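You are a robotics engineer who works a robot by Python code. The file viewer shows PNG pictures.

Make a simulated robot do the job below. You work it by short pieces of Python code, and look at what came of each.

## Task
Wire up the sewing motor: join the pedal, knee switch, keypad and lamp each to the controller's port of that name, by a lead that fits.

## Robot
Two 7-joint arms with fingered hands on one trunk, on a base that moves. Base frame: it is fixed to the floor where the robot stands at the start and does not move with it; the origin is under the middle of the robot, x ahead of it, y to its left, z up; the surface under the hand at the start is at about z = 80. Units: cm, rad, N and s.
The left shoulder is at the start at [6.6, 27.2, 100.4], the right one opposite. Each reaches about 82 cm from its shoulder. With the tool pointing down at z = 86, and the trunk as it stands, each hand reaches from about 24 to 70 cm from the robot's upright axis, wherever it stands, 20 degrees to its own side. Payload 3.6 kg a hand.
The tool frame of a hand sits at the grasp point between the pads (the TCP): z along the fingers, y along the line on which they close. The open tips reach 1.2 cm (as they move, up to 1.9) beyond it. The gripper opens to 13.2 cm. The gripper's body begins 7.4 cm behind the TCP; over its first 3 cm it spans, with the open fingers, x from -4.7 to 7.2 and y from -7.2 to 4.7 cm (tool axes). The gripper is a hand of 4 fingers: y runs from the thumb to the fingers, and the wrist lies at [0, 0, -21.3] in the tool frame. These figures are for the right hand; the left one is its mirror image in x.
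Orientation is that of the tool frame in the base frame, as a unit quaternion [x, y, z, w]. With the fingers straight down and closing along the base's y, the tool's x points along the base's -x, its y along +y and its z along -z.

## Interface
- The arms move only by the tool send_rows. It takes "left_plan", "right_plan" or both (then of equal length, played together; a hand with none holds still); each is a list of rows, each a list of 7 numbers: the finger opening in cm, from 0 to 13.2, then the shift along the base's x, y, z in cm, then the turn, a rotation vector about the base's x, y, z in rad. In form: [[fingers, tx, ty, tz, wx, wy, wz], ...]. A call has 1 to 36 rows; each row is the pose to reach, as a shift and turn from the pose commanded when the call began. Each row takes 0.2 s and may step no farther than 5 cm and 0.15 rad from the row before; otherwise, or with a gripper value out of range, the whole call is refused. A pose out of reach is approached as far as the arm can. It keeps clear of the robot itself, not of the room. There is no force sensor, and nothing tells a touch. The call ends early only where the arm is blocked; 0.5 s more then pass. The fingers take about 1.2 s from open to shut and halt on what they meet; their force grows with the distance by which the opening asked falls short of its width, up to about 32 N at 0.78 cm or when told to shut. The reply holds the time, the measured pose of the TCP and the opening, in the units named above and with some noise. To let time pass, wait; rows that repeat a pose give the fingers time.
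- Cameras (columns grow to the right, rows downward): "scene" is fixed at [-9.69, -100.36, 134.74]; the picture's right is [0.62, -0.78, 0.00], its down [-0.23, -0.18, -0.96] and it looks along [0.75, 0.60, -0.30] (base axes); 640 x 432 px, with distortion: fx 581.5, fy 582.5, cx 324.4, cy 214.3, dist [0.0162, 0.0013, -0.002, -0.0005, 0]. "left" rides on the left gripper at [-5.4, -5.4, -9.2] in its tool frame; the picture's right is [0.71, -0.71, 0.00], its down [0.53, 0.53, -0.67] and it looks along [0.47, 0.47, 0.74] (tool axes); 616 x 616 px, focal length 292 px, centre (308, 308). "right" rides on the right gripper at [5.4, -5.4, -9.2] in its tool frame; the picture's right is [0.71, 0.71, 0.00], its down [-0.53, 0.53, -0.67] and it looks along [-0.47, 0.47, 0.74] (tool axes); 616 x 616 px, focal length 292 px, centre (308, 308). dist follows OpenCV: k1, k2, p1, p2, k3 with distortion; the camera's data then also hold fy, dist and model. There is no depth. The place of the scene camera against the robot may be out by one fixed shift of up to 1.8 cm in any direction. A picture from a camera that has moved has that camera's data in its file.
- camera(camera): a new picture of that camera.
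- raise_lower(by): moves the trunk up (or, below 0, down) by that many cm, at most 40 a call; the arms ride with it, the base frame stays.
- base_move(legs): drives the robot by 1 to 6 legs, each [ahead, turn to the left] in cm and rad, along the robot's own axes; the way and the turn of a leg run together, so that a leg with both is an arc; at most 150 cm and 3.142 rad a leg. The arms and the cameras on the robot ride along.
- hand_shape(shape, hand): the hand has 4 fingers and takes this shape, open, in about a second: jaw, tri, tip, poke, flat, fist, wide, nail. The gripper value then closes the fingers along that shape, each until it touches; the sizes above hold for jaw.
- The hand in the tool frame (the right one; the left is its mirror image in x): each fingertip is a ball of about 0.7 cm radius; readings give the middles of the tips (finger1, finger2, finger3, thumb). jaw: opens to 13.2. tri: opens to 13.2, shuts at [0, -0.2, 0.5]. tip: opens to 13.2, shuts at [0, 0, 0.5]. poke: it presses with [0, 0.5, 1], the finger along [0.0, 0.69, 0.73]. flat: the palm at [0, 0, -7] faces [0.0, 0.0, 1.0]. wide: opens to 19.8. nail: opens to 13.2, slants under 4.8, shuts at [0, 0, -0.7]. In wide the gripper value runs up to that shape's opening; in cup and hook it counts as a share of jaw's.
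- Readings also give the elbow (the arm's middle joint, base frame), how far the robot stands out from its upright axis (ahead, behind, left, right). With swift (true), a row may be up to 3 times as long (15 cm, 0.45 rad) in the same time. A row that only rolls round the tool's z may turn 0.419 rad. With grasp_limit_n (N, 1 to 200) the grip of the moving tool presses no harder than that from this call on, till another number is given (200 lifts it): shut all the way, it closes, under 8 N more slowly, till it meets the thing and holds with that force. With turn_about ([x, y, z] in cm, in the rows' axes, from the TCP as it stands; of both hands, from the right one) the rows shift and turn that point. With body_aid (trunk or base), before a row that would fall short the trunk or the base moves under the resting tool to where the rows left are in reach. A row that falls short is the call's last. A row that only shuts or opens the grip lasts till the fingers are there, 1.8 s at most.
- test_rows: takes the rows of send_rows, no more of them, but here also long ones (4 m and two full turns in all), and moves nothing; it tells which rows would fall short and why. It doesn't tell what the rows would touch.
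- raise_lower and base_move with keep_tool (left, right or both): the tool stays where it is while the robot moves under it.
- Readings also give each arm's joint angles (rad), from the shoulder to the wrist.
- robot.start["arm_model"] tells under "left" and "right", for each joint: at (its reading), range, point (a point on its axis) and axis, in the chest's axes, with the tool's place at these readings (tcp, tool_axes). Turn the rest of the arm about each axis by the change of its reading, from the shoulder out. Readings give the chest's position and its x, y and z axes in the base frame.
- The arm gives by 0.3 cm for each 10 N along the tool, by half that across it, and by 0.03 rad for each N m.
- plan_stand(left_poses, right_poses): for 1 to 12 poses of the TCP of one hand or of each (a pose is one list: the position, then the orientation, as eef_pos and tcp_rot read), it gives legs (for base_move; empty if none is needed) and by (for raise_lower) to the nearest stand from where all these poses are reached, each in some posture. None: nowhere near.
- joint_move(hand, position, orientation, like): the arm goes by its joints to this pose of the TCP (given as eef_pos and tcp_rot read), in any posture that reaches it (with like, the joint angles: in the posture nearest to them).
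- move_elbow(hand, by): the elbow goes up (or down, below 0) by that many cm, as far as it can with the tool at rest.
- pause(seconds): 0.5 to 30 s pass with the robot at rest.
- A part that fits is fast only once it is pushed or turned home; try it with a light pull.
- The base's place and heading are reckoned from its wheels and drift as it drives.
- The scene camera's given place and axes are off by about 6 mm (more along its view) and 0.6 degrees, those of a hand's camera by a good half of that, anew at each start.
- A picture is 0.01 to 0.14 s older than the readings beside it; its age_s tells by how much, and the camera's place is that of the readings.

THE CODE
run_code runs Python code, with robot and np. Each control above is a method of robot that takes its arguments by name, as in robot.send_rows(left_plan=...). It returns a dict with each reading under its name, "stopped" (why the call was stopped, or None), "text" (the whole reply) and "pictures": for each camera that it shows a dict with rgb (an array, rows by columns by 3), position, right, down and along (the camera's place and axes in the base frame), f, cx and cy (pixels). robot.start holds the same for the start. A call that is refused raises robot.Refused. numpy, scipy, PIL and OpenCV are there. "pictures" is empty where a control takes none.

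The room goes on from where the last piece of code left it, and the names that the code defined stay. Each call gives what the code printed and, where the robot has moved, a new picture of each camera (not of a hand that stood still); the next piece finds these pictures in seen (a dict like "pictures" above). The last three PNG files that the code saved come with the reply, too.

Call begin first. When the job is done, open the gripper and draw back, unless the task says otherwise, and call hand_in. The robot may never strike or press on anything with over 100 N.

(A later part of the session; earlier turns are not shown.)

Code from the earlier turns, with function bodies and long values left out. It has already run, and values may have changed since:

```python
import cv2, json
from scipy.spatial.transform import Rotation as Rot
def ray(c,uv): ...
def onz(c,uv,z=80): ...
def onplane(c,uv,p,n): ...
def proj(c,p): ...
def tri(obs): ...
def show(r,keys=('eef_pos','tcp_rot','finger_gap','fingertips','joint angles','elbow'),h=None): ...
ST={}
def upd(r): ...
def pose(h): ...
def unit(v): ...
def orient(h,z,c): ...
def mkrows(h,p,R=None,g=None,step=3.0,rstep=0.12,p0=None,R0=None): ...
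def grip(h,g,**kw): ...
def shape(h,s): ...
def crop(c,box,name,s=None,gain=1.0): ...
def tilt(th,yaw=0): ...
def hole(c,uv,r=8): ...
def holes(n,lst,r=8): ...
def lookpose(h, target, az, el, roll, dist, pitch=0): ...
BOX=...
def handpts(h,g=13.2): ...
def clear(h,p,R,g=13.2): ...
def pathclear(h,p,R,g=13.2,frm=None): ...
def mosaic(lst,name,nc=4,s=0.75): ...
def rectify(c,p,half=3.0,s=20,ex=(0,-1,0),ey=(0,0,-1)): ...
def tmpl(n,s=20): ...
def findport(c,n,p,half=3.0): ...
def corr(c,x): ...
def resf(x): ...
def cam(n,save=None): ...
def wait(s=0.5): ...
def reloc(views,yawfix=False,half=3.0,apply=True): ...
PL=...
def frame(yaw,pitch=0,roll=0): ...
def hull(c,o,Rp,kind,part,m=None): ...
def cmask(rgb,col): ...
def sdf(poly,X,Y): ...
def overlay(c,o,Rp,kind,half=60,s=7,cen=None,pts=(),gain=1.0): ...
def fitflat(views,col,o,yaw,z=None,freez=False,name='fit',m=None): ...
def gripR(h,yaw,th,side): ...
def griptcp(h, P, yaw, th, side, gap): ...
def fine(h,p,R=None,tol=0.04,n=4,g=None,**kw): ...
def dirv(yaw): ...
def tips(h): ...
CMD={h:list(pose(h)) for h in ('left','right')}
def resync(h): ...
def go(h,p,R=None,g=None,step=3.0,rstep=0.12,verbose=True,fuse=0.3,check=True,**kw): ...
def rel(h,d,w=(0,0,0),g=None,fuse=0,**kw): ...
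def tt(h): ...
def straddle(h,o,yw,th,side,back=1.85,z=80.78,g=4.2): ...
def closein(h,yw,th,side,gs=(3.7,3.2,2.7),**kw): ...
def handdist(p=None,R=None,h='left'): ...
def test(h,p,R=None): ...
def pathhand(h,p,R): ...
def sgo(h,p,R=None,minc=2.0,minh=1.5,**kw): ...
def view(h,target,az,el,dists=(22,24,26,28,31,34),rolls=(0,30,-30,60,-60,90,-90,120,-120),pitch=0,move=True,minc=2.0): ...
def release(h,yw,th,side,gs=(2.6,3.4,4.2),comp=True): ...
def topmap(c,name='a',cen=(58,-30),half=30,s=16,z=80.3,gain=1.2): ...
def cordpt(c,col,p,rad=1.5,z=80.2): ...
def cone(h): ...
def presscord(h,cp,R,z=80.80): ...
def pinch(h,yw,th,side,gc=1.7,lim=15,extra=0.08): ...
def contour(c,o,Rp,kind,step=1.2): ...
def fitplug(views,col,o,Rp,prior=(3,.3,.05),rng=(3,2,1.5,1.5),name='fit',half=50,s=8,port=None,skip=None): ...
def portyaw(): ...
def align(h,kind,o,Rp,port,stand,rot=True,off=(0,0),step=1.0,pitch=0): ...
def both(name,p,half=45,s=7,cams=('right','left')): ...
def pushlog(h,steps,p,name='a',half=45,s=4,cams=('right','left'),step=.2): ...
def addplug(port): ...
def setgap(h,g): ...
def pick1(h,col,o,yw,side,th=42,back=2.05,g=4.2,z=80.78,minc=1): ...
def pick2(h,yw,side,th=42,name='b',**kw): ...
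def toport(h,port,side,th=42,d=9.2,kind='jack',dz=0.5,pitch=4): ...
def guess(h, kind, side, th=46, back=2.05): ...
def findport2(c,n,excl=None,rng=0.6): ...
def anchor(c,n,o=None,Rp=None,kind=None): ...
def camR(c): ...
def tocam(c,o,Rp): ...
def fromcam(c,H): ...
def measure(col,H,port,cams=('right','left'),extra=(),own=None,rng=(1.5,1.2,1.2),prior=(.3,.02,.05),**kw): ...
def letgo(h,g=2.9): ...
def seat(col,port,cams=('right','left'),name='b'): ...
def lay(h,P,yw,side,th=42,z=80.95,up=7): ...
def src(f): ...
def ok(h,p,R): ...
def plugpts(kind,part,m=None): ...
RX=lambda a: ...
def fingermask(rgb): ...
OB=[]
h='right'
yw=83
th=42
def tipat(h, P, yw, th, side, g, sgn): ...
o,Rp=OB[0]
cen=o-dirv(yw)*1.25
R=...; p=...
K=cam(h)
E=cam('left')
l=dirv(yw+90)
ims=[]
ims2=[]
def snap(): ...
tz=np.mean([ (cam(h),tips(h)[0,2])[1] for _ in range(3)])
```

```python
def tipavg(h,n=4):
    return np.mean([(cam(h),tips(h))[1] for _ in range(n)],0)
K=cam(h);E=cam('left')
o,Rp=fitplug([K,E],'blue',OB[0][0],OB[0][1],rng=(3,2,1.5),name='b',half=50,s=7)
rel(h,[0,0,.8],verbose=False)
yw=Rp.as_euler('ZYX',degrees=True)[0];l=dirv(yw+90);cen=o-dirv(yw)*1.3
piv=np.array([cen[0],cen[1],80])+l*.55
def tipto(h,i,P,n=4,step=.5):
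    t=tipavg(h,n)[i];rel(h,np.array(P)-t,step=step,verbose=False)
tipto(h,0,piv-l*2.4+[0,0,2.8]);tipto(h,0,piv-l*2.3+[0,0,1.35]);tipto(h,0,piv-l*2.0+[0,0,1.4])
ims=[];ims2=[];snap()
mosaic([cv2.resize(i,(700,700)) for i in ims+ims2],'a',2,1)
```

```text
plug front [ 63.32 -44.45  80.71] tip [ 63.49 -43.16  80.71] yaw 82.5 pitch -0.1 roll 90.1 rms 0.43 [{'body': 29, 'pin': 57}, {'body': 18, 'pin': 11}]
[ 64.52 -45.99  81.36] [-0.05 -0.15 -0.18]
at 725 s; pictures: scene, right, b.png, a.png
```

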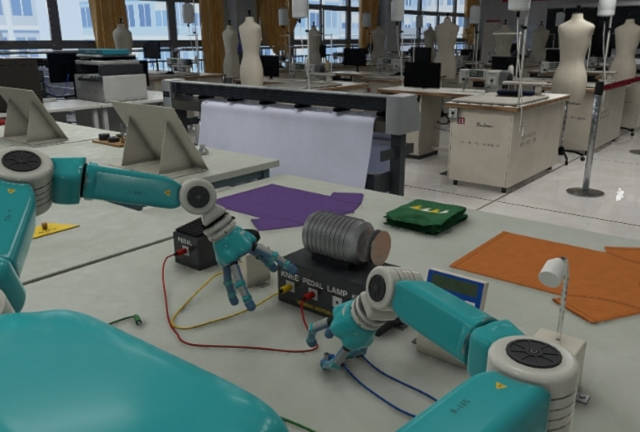

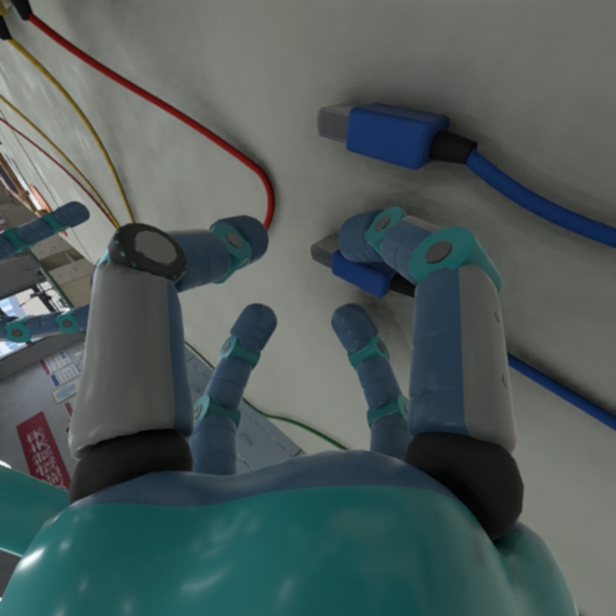

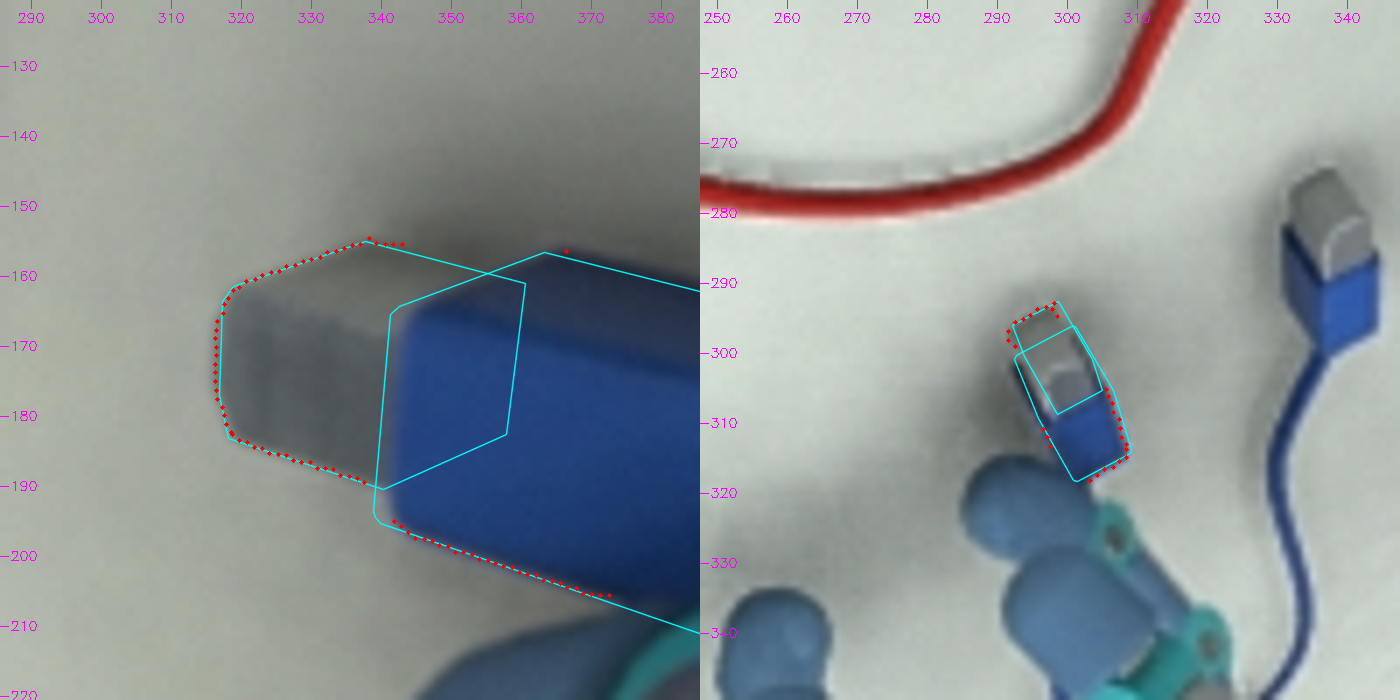

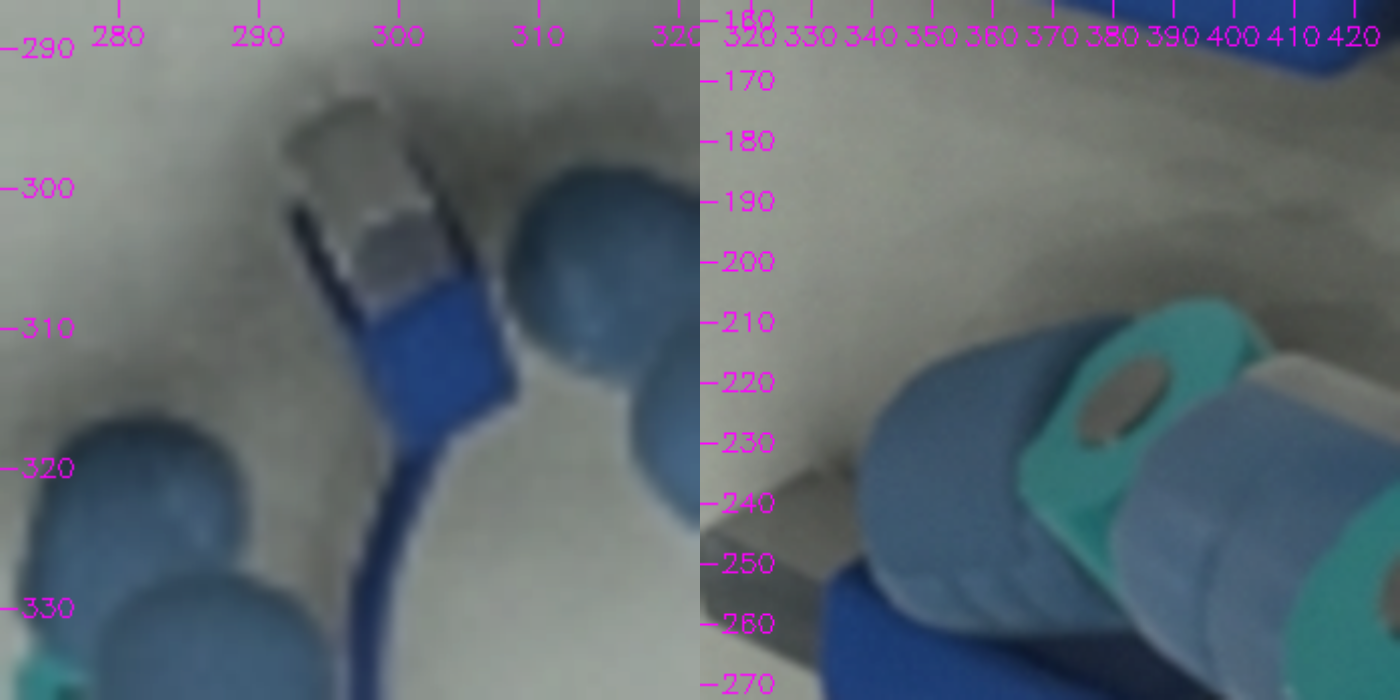

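```python
ims=[];ims2=[];cur=np.array([-2.0,1.4])
def arc(pts):
    global cur
    for q in pts:
        d=np.array(q)-cur;cur=np.array(q);rel(h,l*d[0]+[0,0,d[1]],step=.15,verbose=False);snap()
arc([(-1.75,1.45),(-1.4,1.7),(-1.0,1.85),(-.6,1.92),(-.24,1.9)])
mosaic([cv2.resize(i,(350,350)) for i in ims+ims2],'a',5,1)
```

```text
[ 64.45 -45.87  81.61] [ 0.13 -0.06  0.02]
[ 63.94 -45.67  81.67] [-0.04  0.09 -0.17]
[ 63.59 -45.74  81.83] [ 0.01 -0.03 -0.16]
[ 63.05 -45.69  81.89] [-0.13 -0.03 -0.17]
[ 62.72 -45.59  82.1 ] [-0.11  0.02  0.06]
at 730 s; pictures: scene, right, a.png
```

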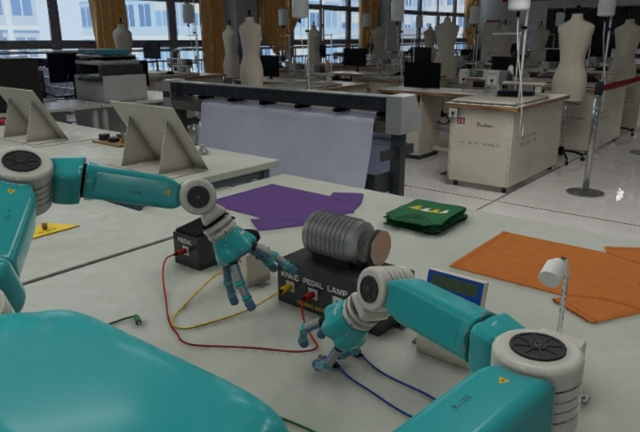

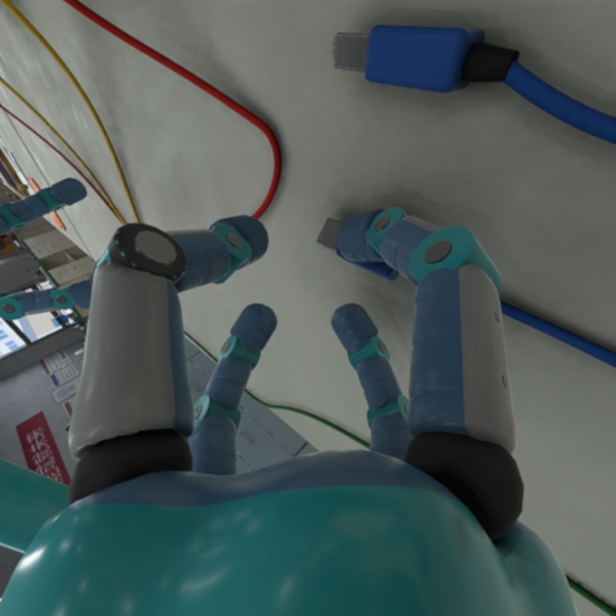

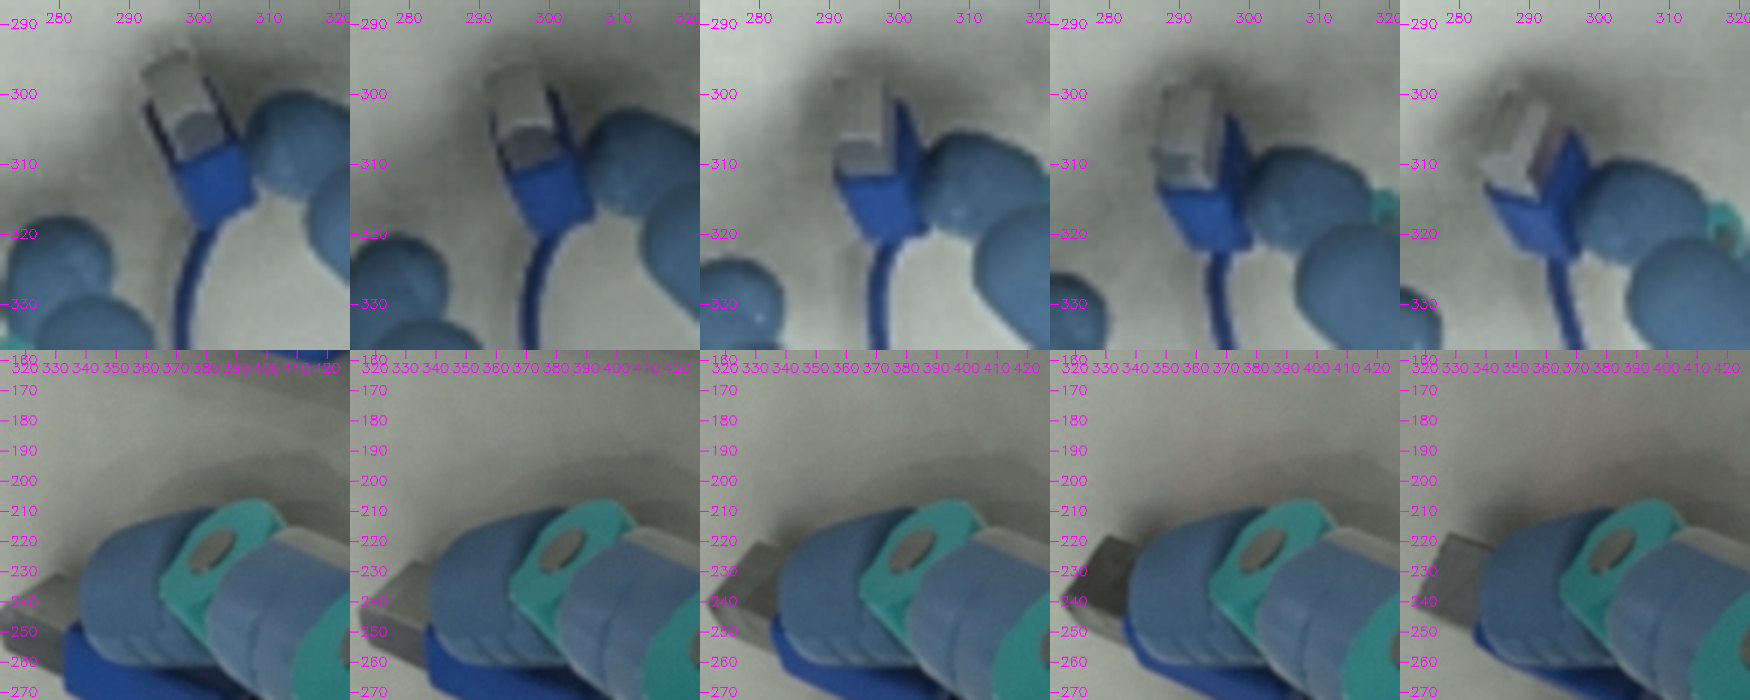

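```python
ims=[];ims2=[]
arc([(0.05,1.85),(.3,1.76),(.5,1.68)])
mosaic([cv2.resize(i,(500,500)) for i in ims+ims2],'a',3,1)
```

```text
[ 62.47 -45.69  82.01] [-0.07 -0.12  0.02]
[ 62.24 -45.57  82.04] [-0.05 -0.13  0.08]
[ 62.16 -45.54  81.85] [ 0.07 -0.13 -0.03]
at 732 s; pictures: scene, right, a.png
```

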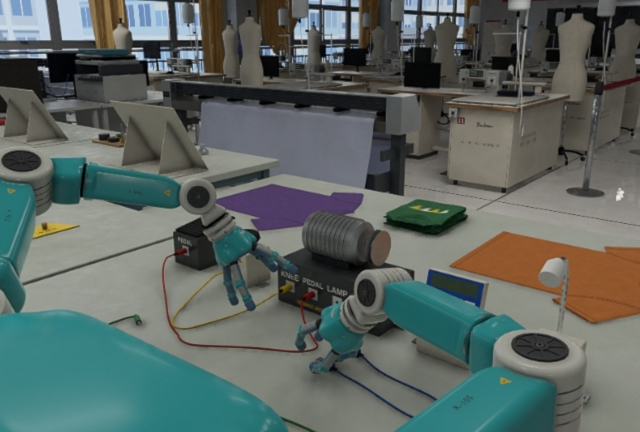

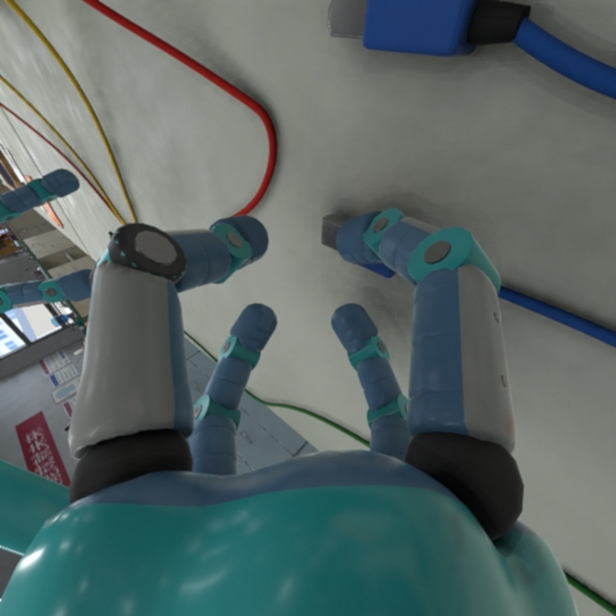

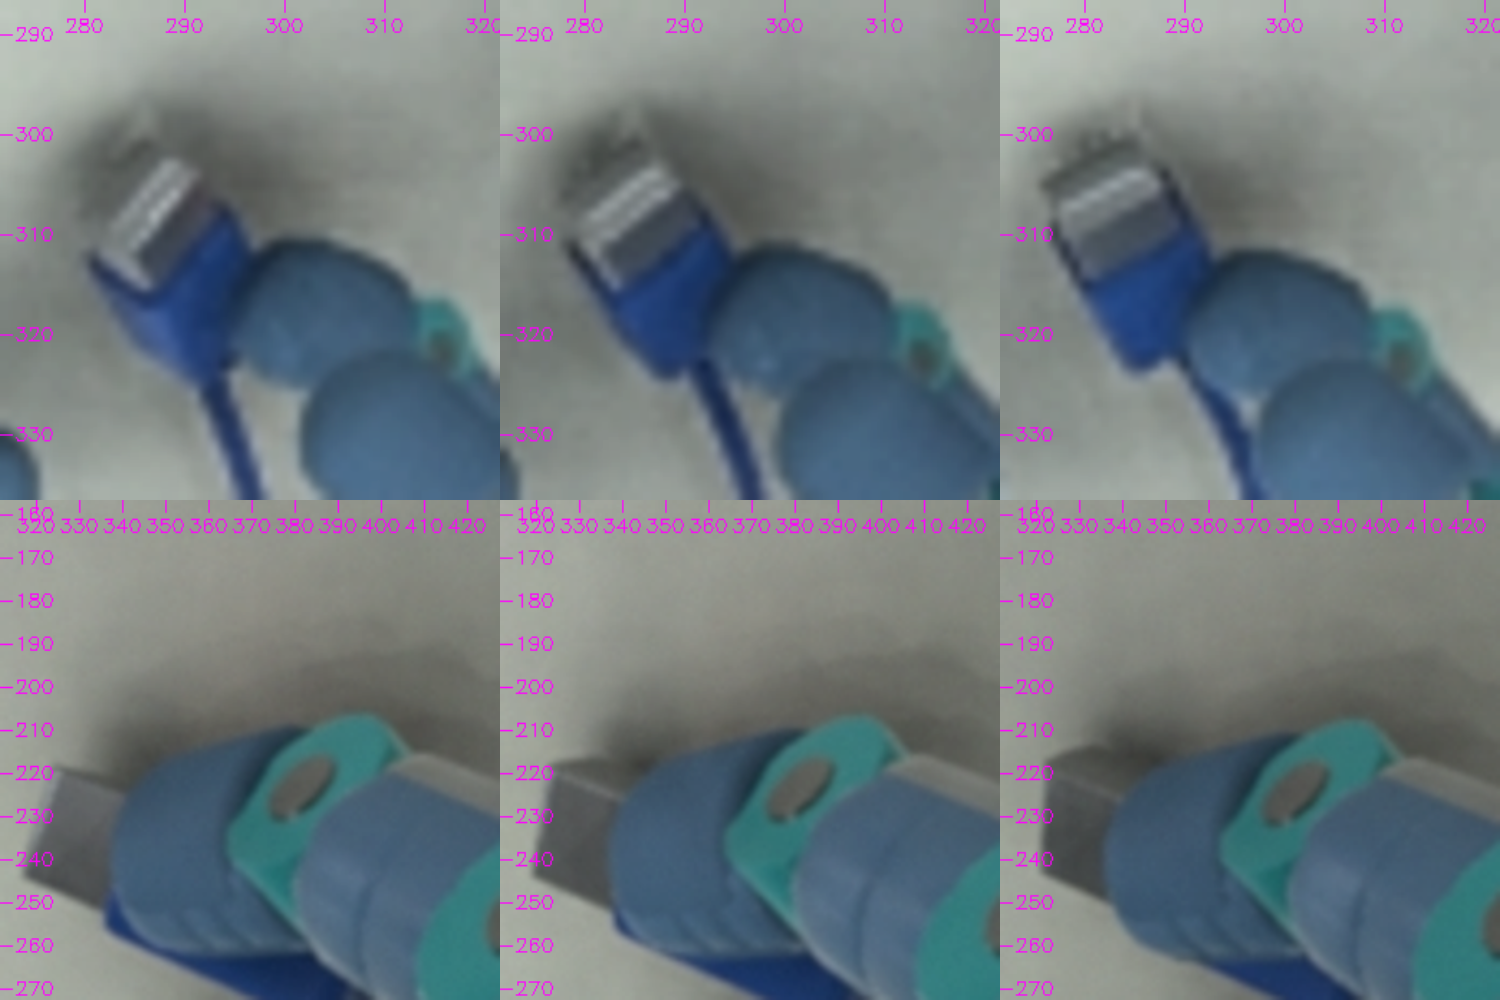

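```python
wait(8)
ims=[];ims2=[]
arc([(.5,1.85),(.5,2.0),(.5,2.2)])
wait(2);snap()
mosaic([cv2.resize(i,(400,400)) for i in ims+ims2],'a',4,1)
```

```text
[ 61.88 -45.49  81.94] [-0.11 -0.04 -0.06]
[ 62.18 -45.53  81.95] [ 0.02  0.01 -0.05]
[ 62.15 -45.53  82.28] [-0.   -0.08 -0.04]
[ 62.17 -45.53  82.29] [ 0.02 -0.08 -0.03]
at 747 s; pictures: scene, right, a.png
```

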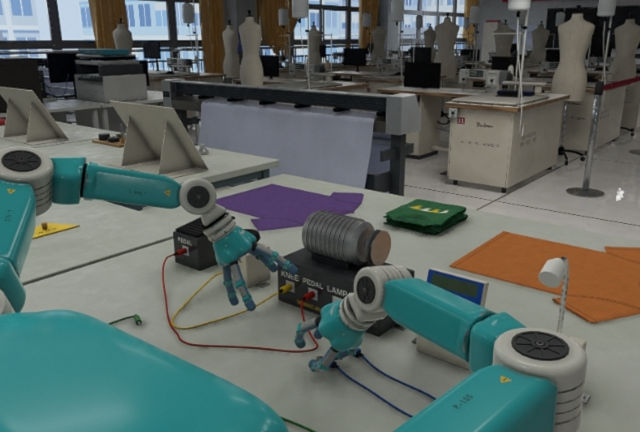

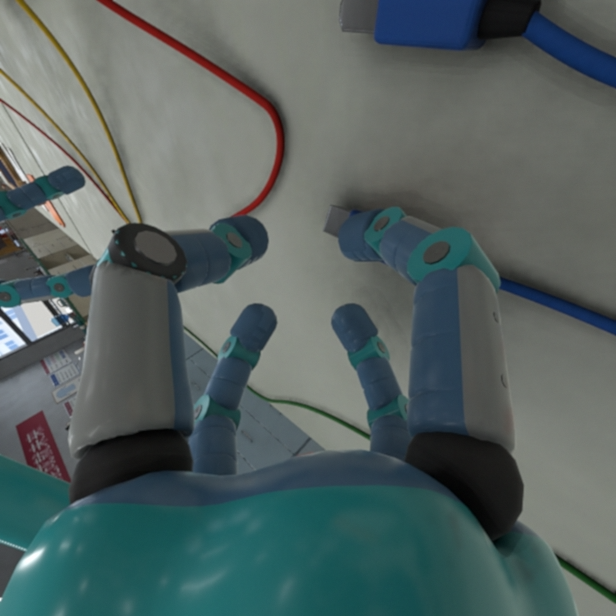

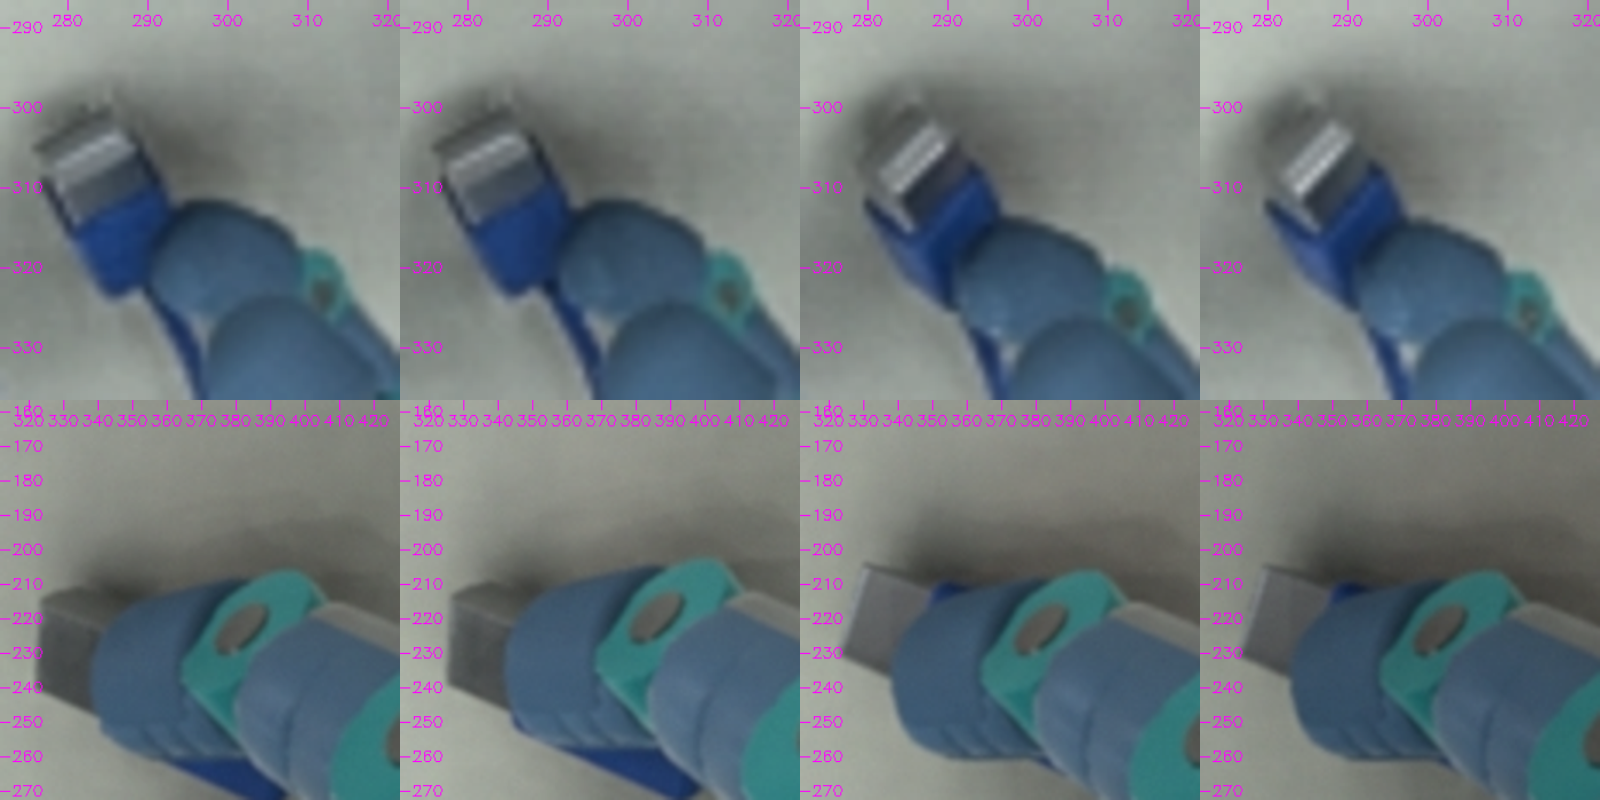

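```python
ims=[];ims2=[]
arc([(.55,1.95),(.6,1.72)])
E=cam('left');Eflat=E
rel('left',[-3,3,6])
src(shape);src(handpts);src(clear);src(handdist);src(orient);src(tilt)
r=upd(robot.hand_shape(shape='poke',hand='left'));print(r['left_fingertips'],r['left_finger_gap'])
```

```text
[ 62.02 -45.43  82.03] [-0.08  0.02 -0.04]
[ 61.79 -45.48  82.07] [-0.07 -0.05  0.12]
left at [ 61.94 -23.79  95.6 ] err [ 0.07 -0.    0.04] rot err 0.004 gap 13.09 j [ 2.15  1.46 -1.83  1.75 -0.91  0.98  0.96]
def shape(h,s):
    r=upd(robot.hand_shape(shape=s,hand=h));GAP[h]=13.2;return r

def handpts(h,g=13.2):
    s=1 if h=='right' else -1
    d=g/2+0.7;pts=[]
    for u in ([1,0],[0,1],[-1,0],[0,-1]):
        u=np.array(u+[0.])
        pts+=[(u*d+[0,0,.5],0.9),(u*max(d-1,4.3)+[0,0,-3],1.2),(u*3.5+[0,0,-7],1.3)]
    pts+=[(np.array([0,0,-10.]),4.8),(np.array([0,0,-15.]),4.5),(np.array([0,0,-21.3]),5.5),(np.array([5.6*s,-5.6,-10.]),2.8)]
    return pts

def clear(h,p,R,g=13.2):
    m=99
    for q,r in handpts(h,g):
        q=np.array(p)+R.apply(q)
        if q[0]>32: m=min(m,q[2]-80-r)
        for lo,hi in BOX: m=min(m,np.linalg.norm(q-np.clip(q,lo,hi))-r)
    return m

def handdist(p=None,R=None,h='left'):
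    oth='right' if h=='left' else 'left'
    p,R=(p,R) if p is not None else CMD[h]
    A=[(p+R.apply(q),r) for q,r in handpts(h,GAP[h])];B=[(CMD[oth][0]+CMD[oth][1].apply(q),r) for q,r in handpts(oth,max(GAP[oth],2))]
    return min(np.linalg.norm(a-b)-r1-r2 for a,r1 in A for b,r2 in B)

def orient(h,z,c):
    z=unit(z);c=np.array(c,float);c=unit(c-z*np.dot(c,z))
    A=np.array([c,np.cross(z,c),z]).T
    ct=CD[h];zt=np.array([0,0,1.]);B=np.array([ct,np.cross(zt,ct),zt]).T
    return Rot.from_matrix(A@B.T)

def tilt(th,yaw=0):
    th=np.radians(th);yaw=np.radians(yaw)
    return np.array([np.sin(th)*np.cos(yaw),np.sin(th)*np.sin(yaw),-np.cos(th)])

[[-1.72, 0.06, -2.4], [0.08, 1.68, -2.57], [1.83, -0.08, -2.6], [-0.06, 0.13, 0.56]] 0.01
at 751 s; pictures: scene, right, left
```

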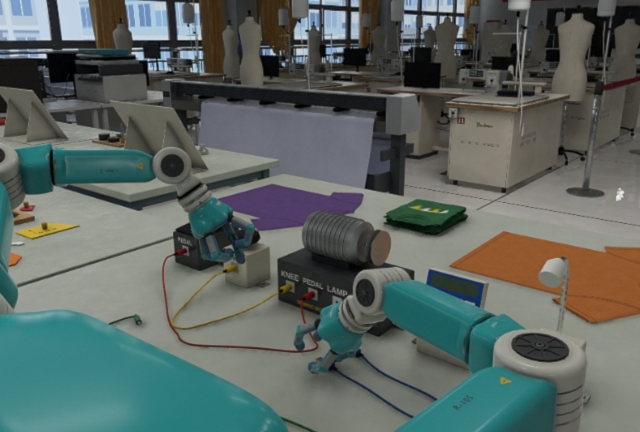

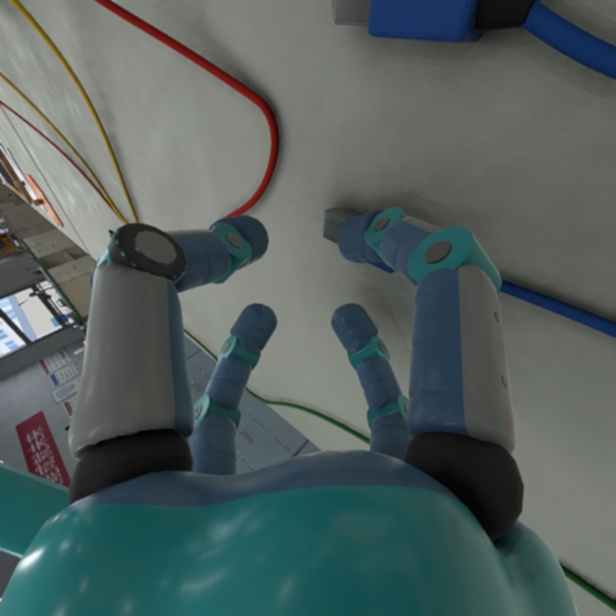

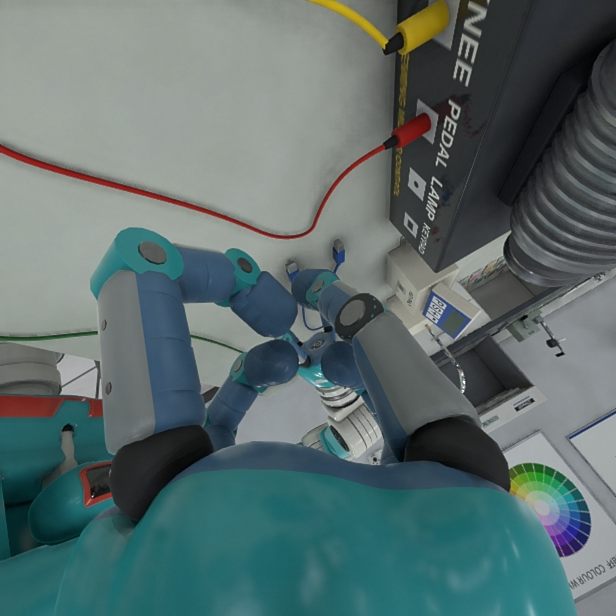

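```python
shape('left','jaw');print(ST['left_fingertips'])
def dense(h,p,R,g):
    s=1 if h=='right' else -1;d=g/2+0.7;P=[]
    for u in ([1,0],[0,1],[-1,0],[0,-1]):
        u=np.array(u+[0.]);ch=[(u*d+[0,0,.5],.72),(u*(d*.45+3.2)+[0,0,-3.2],1.05),(u*3.5+[0,0,-7],1.3)]
        for (a,ra),(b,rb) in zip(ch[:-1],ch[1:]):
            P+=[np.r_[a+(b-a)*t,ra+(rb-ra)*t] for t in np.linspace(0,1,6)]
    P+=[np.r_[0,0,-10.,4.8],np.r_[0,0,-15.,4.5],np.r_[0,0,-21.3,5.5],np.r_[5.6*s,-5.6,-10,2.8]]
    P=np.array(P);P[:,:3]=np.array(p)+R.apply(P[:,:3]);return P
def dd(A,B):
    D=np.linalg.norm(A[:,None,:3]-B[None,:,:3],axis=2)-A[:,3,None]-B[None,:,3];i,j=np.unravel_index(D.argmin(),D.shape);return round(D.min(),2),int(i),int(j)
K=cam('right')
of=np.array([*(piv+l*.7+dirv(yw)*1.3)[:2],80.55])
of,Rf=fitplug([K,Eflat],'blue',of,frame(np.radians(yw)),rng=(3,2,1.5),name='a',half=45,s=8)
U={'thumb':np.array([0,-1.,0]),'f2':np.array([0,1.,0]),'fx+':np.array([1.,0,0]),'fx-':np.array([-1.,0,0])}
def lowpose(P,az,beta,u,g=13.2):
    z=tilt(90-beta,az);dn=unit(np.array([0,0,-1.])+z*z[2])
    zt=np.array([0,0,1.]);R=Rot.from_matrix(np.array([dn,np.cross(z,dn),z]).T@np.array([u,np.cross(zt,u),zt]))
    return np.array(P)-R.apply(u*(g/2+.7)+[0,0,.5]),R
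ywf=Rf.as_euler('ZYX',degrees=True)[0]
Pt=of+dirv(ywf)*.8;Pt[2]=81.65
RS=[dense('right',*CMD['right'],4.2)]+[dense('right',*griptcp('right',of-dirv(ywf)*1.95+[0,0,.23],ywf,42,'R',g),g) for g in (4.2,2.5)]
for beta in (8,15):
  for n,u in U.items():
    p,R=lowpose(Pt,ywf-180,beta,u);A=dense('left',p,R,13.2)
    print(beta,n,[dd(A,B) for B in RS],'%.1f'%(A[:,2]-A[:,3]).min(),ok('left',p,R)[:150])
```

```text
[[-6.99, -0.01, 0.57], [-0.01, 6.97, 0.6], [6.91, -0.05, 0.64], [-0.03, -7.15, 0.58]]
plug front [ 61.76 -44.26  80.55] tip [ 62.07 -43.    80.42] yaw 76.0 pitch -5.4 roll 0.5 rms 0.41 [{'body': 8, 'pin': 17}, {'body': 0, 'pin': 15}]
8 thumb [(np.float64(0.58), 36, 0), (np.float64(1.03), 37, 24), (np.float64(0.38), 36, 36)] 80.9 every row is in reach | left fingertips at the last pose, as now bent (base frame): [[54.6, -42.7, 88.9], [61.5, -45.4, 96.0], [68.8, -46.2, 88.
8 f2 [(np.float64(0.58), 12, 0), (np.float64(1.03), 13, 24), (np.float64(0.38), 12, 36)] 80.9 every row is in reach | left fingertips at the last pose, as now bent (base frame): [[68.8, -46.2, 88.9], [62.0, -43.5, 81.7], [54.6, -42.7, 88.
8 fx+ [(np.float64(0.58), 0, 0), (np.float64(1.03), 1, 24), (np.float64(0.38), 0, 36)] 80.9 every row is in reach | left fingertips at the last pose, as now bent (base frame): [[61.5, -45.4, 96.1], [68.7, -46.2, 88.9], [62.0, -43.4, 81.
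8 fx- [(np.float64(0.58), 24, 0), (np.float64(1.03), 25, 24), (np.float64(0.38), 24, 36)] 80.9 every row is in reach | left fingertips at the last pose, as now bent (base frame): [[62.0, -43.4, 81.6], [54.7, -42.7, 88.9], [61.5, -45.4, 96.
15 thumb [(np.float64(0.49), 39, 36), (np.float64(0.96), 38, 24), (np.float64(0.38), 36, 36)] 80.9 every row is in reach | left fingertips at the last pose, as now bent (base frame): [[54.4, -43.5, 88.7], [61.0, -47.1, 95.7], [68.6, -47.0, 88.
15 f2 [(np.float64(0.49), 15, 36), (np.float64(0.96), 14, 24), (np.float64(0.38), 12, 36)] 80.9 every row is in reach | left fingertips at the last pose, as now bent (base frame): [[68.6, -47.0, 88.7], [62.0, -43.5, 81.7], [54.4, -43.5, 88.
15 fx+ [(np.float64(0.49), 3, 36), (np.float64(0.96), 2, 24), (np.float64(0.38), 0, 36)] 80.9 every row is in reach | left fingertips at the last pose, as now bent (base frame): [[61.0, -47.1, 95.7], [68.5, -47.0, 88.7], [62.0, -43.4, 81.
15 fx- [(np.float64(0.49), 27, 36), (np.float64(0.96), 26, 24), (np.float64(0.38), 24, 36)] 80.9 every row is in reach | left fingertips at the last pose, as now bent (base frame): [[62.0, -43.4, 81.6], [54.5, -43.5, 88.7], [61.0, -47.1, 95.
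at 754 s; pictures: scene, left, a.png
```

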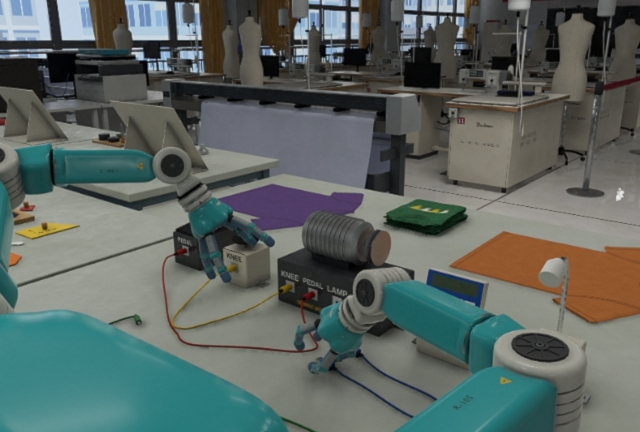

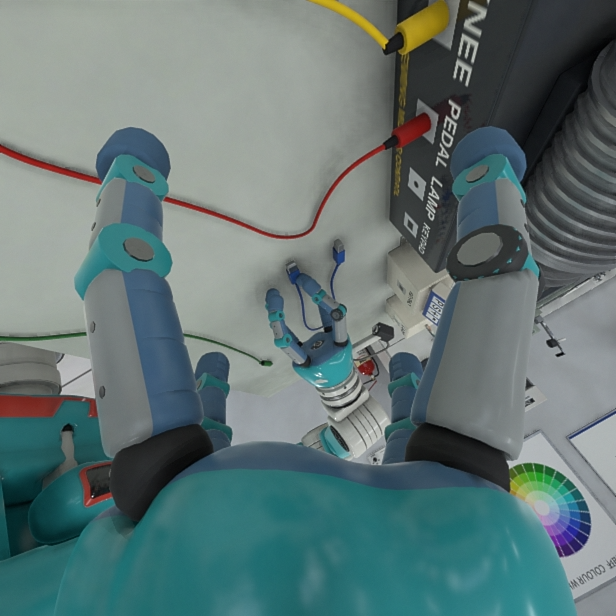

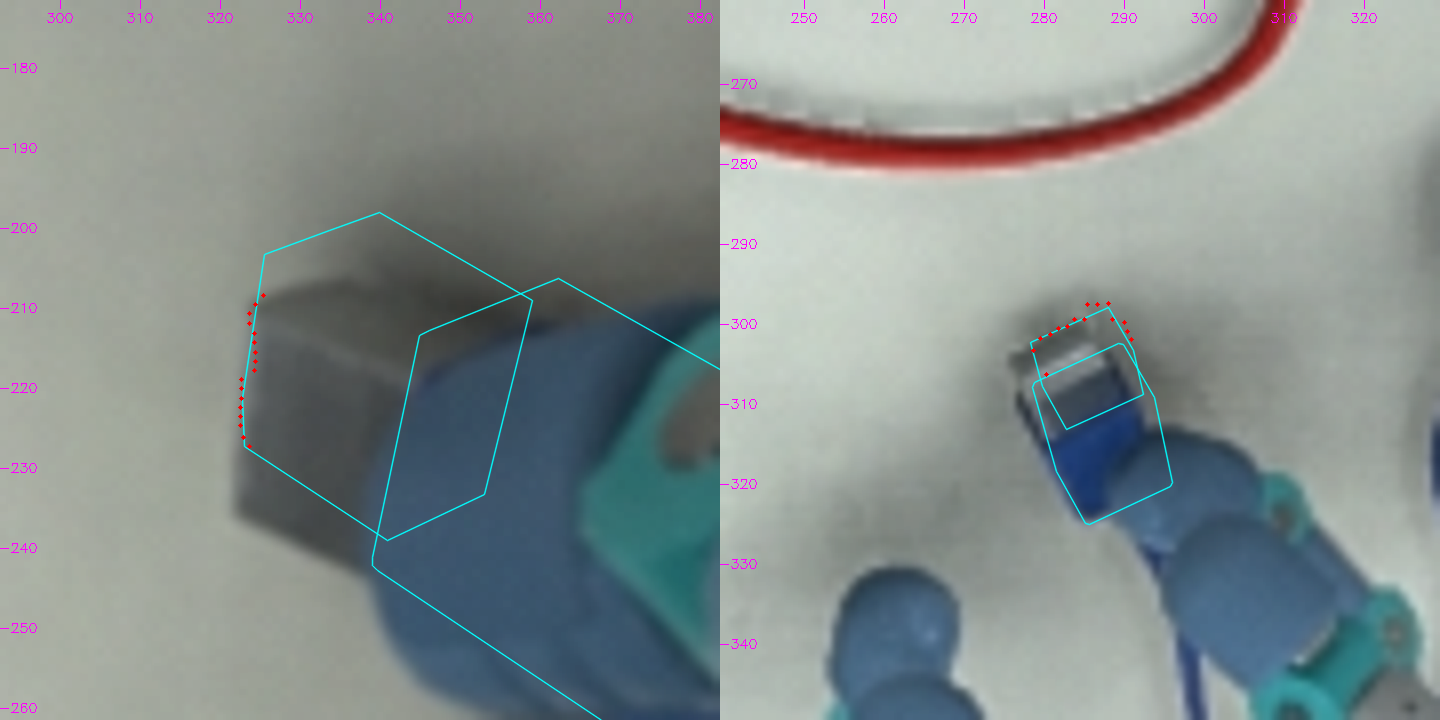

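```python
ywf=85;of=np.array([61.6,-44.2,80.55])
Pt=of+dirv(ywf)*.8;Pt[2]=81.65
p,R=lowpose(Pt+dirv(ywf)*5+[0,0,3],ywf-180,12,U['thumb'])
print(clear('left',p,R),pathclear('left',p,R,13.2),pathhand('left',p,R))
print(sgo('left',p,R,minc=1))
p,R=lowpose(Pt+dirv(ywf)*2.5+[0,0,.8],ywf-180,12,U['thumb'])
go('left',p,R,step=1)
E=cam('left');K=cam('right')
of,Rf=fitplug([K,E],'blue',of,frame(np.radians(ywf)),rng=(4,3,2,1.5),name='a',half=55,s=7)
print(tips('left'))
```

```text
3.7500000000000058 2.543819835831297 2.353681092555397
left at [ 62.11 -39.31  91.76] err [ 0.09  0.14 -0.13] rot err 0.007 gap 13.19 j [ 1.65  1.1  -1.64  1.45  0.15  1.    1.36]
True
left at [ 61.75 -42.06  89.71] err [-0.05 -0.12  0.02] rot err 0.005 gap 13.19 j [ 1.66  1.05 -1.67  1.47  0.2   0.93  1.3 ]
plug front [ 61.59 -44.11  80.63] tip [ 61.74 -42.82  80.55] yaw 83.3 pitch -3.5 roll -1.0 rms 0.54 [{'body': 13, 'pin': 34}, {'body': 45, 'pin': 29}]
[[ 54.42 -41.92  89.62]
 [ 61.54 -44.04  96.66]
 [ 69.07 -43.18  89.57]
 [ 61.84 -41.13  82.45]]
at 759 s; pictures: scene, left, a.png
```

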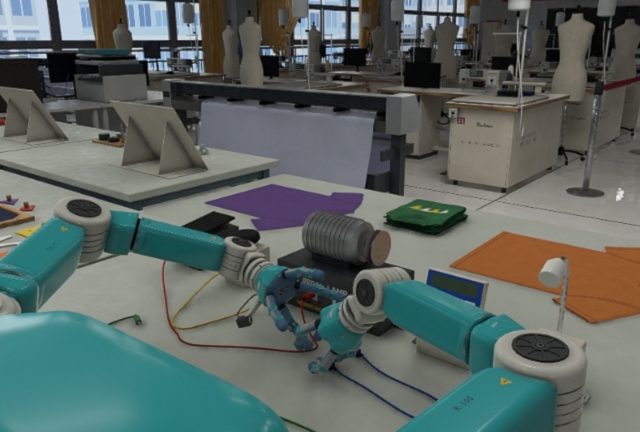

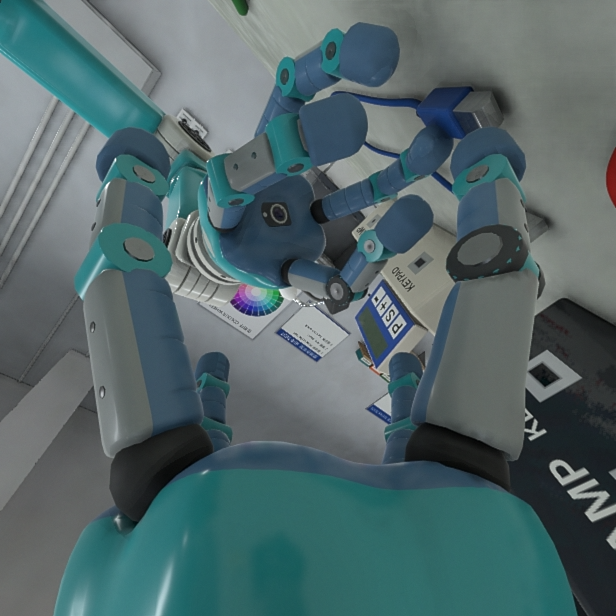

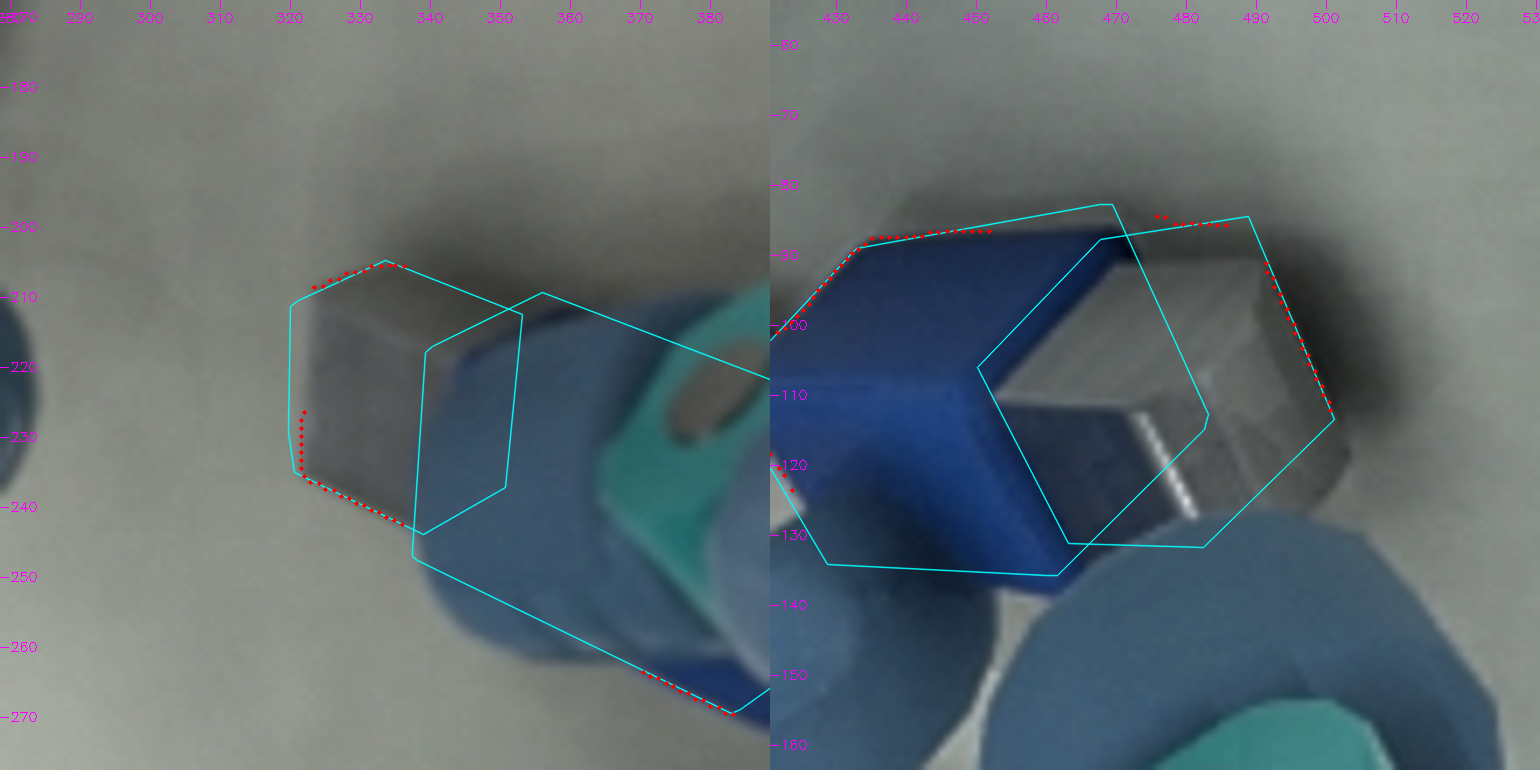

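```python
Pt=of+dirv(84)*.72;Pt[0]+=.05
tipto('left',3,[Pt[0],Pt[1],82.2],step=.6)
K=cam('right');E=cam('left');ims=[overlay(K,of,Rf,'rj',half=70,s=5,pts=tips('left'),gain=1.3),overlay(E,of,Rf,'rj',half=70,s=5,gain=1.3)]
tipto('left',3,[Pt[0],Pt[1],81.55],step=.2)
K=cam('right');E=cam('left');ims+=[overlay(K,of,Rf,'rj',half=70,s=5,pts=tips('left'),gain=1.3),overlay(E,of,Rf,'rj',half=70,s=5,gain=1.3)]
print(tipavg('left')[3],ST['left_fingertips'][3])
mosaic(ims,'a',2,1)
```

```text
[ 61.62 -43.36  81.58] [-0.01, -7.3, 0.56]
at 762 s; pictures: scene, left, a.png
```

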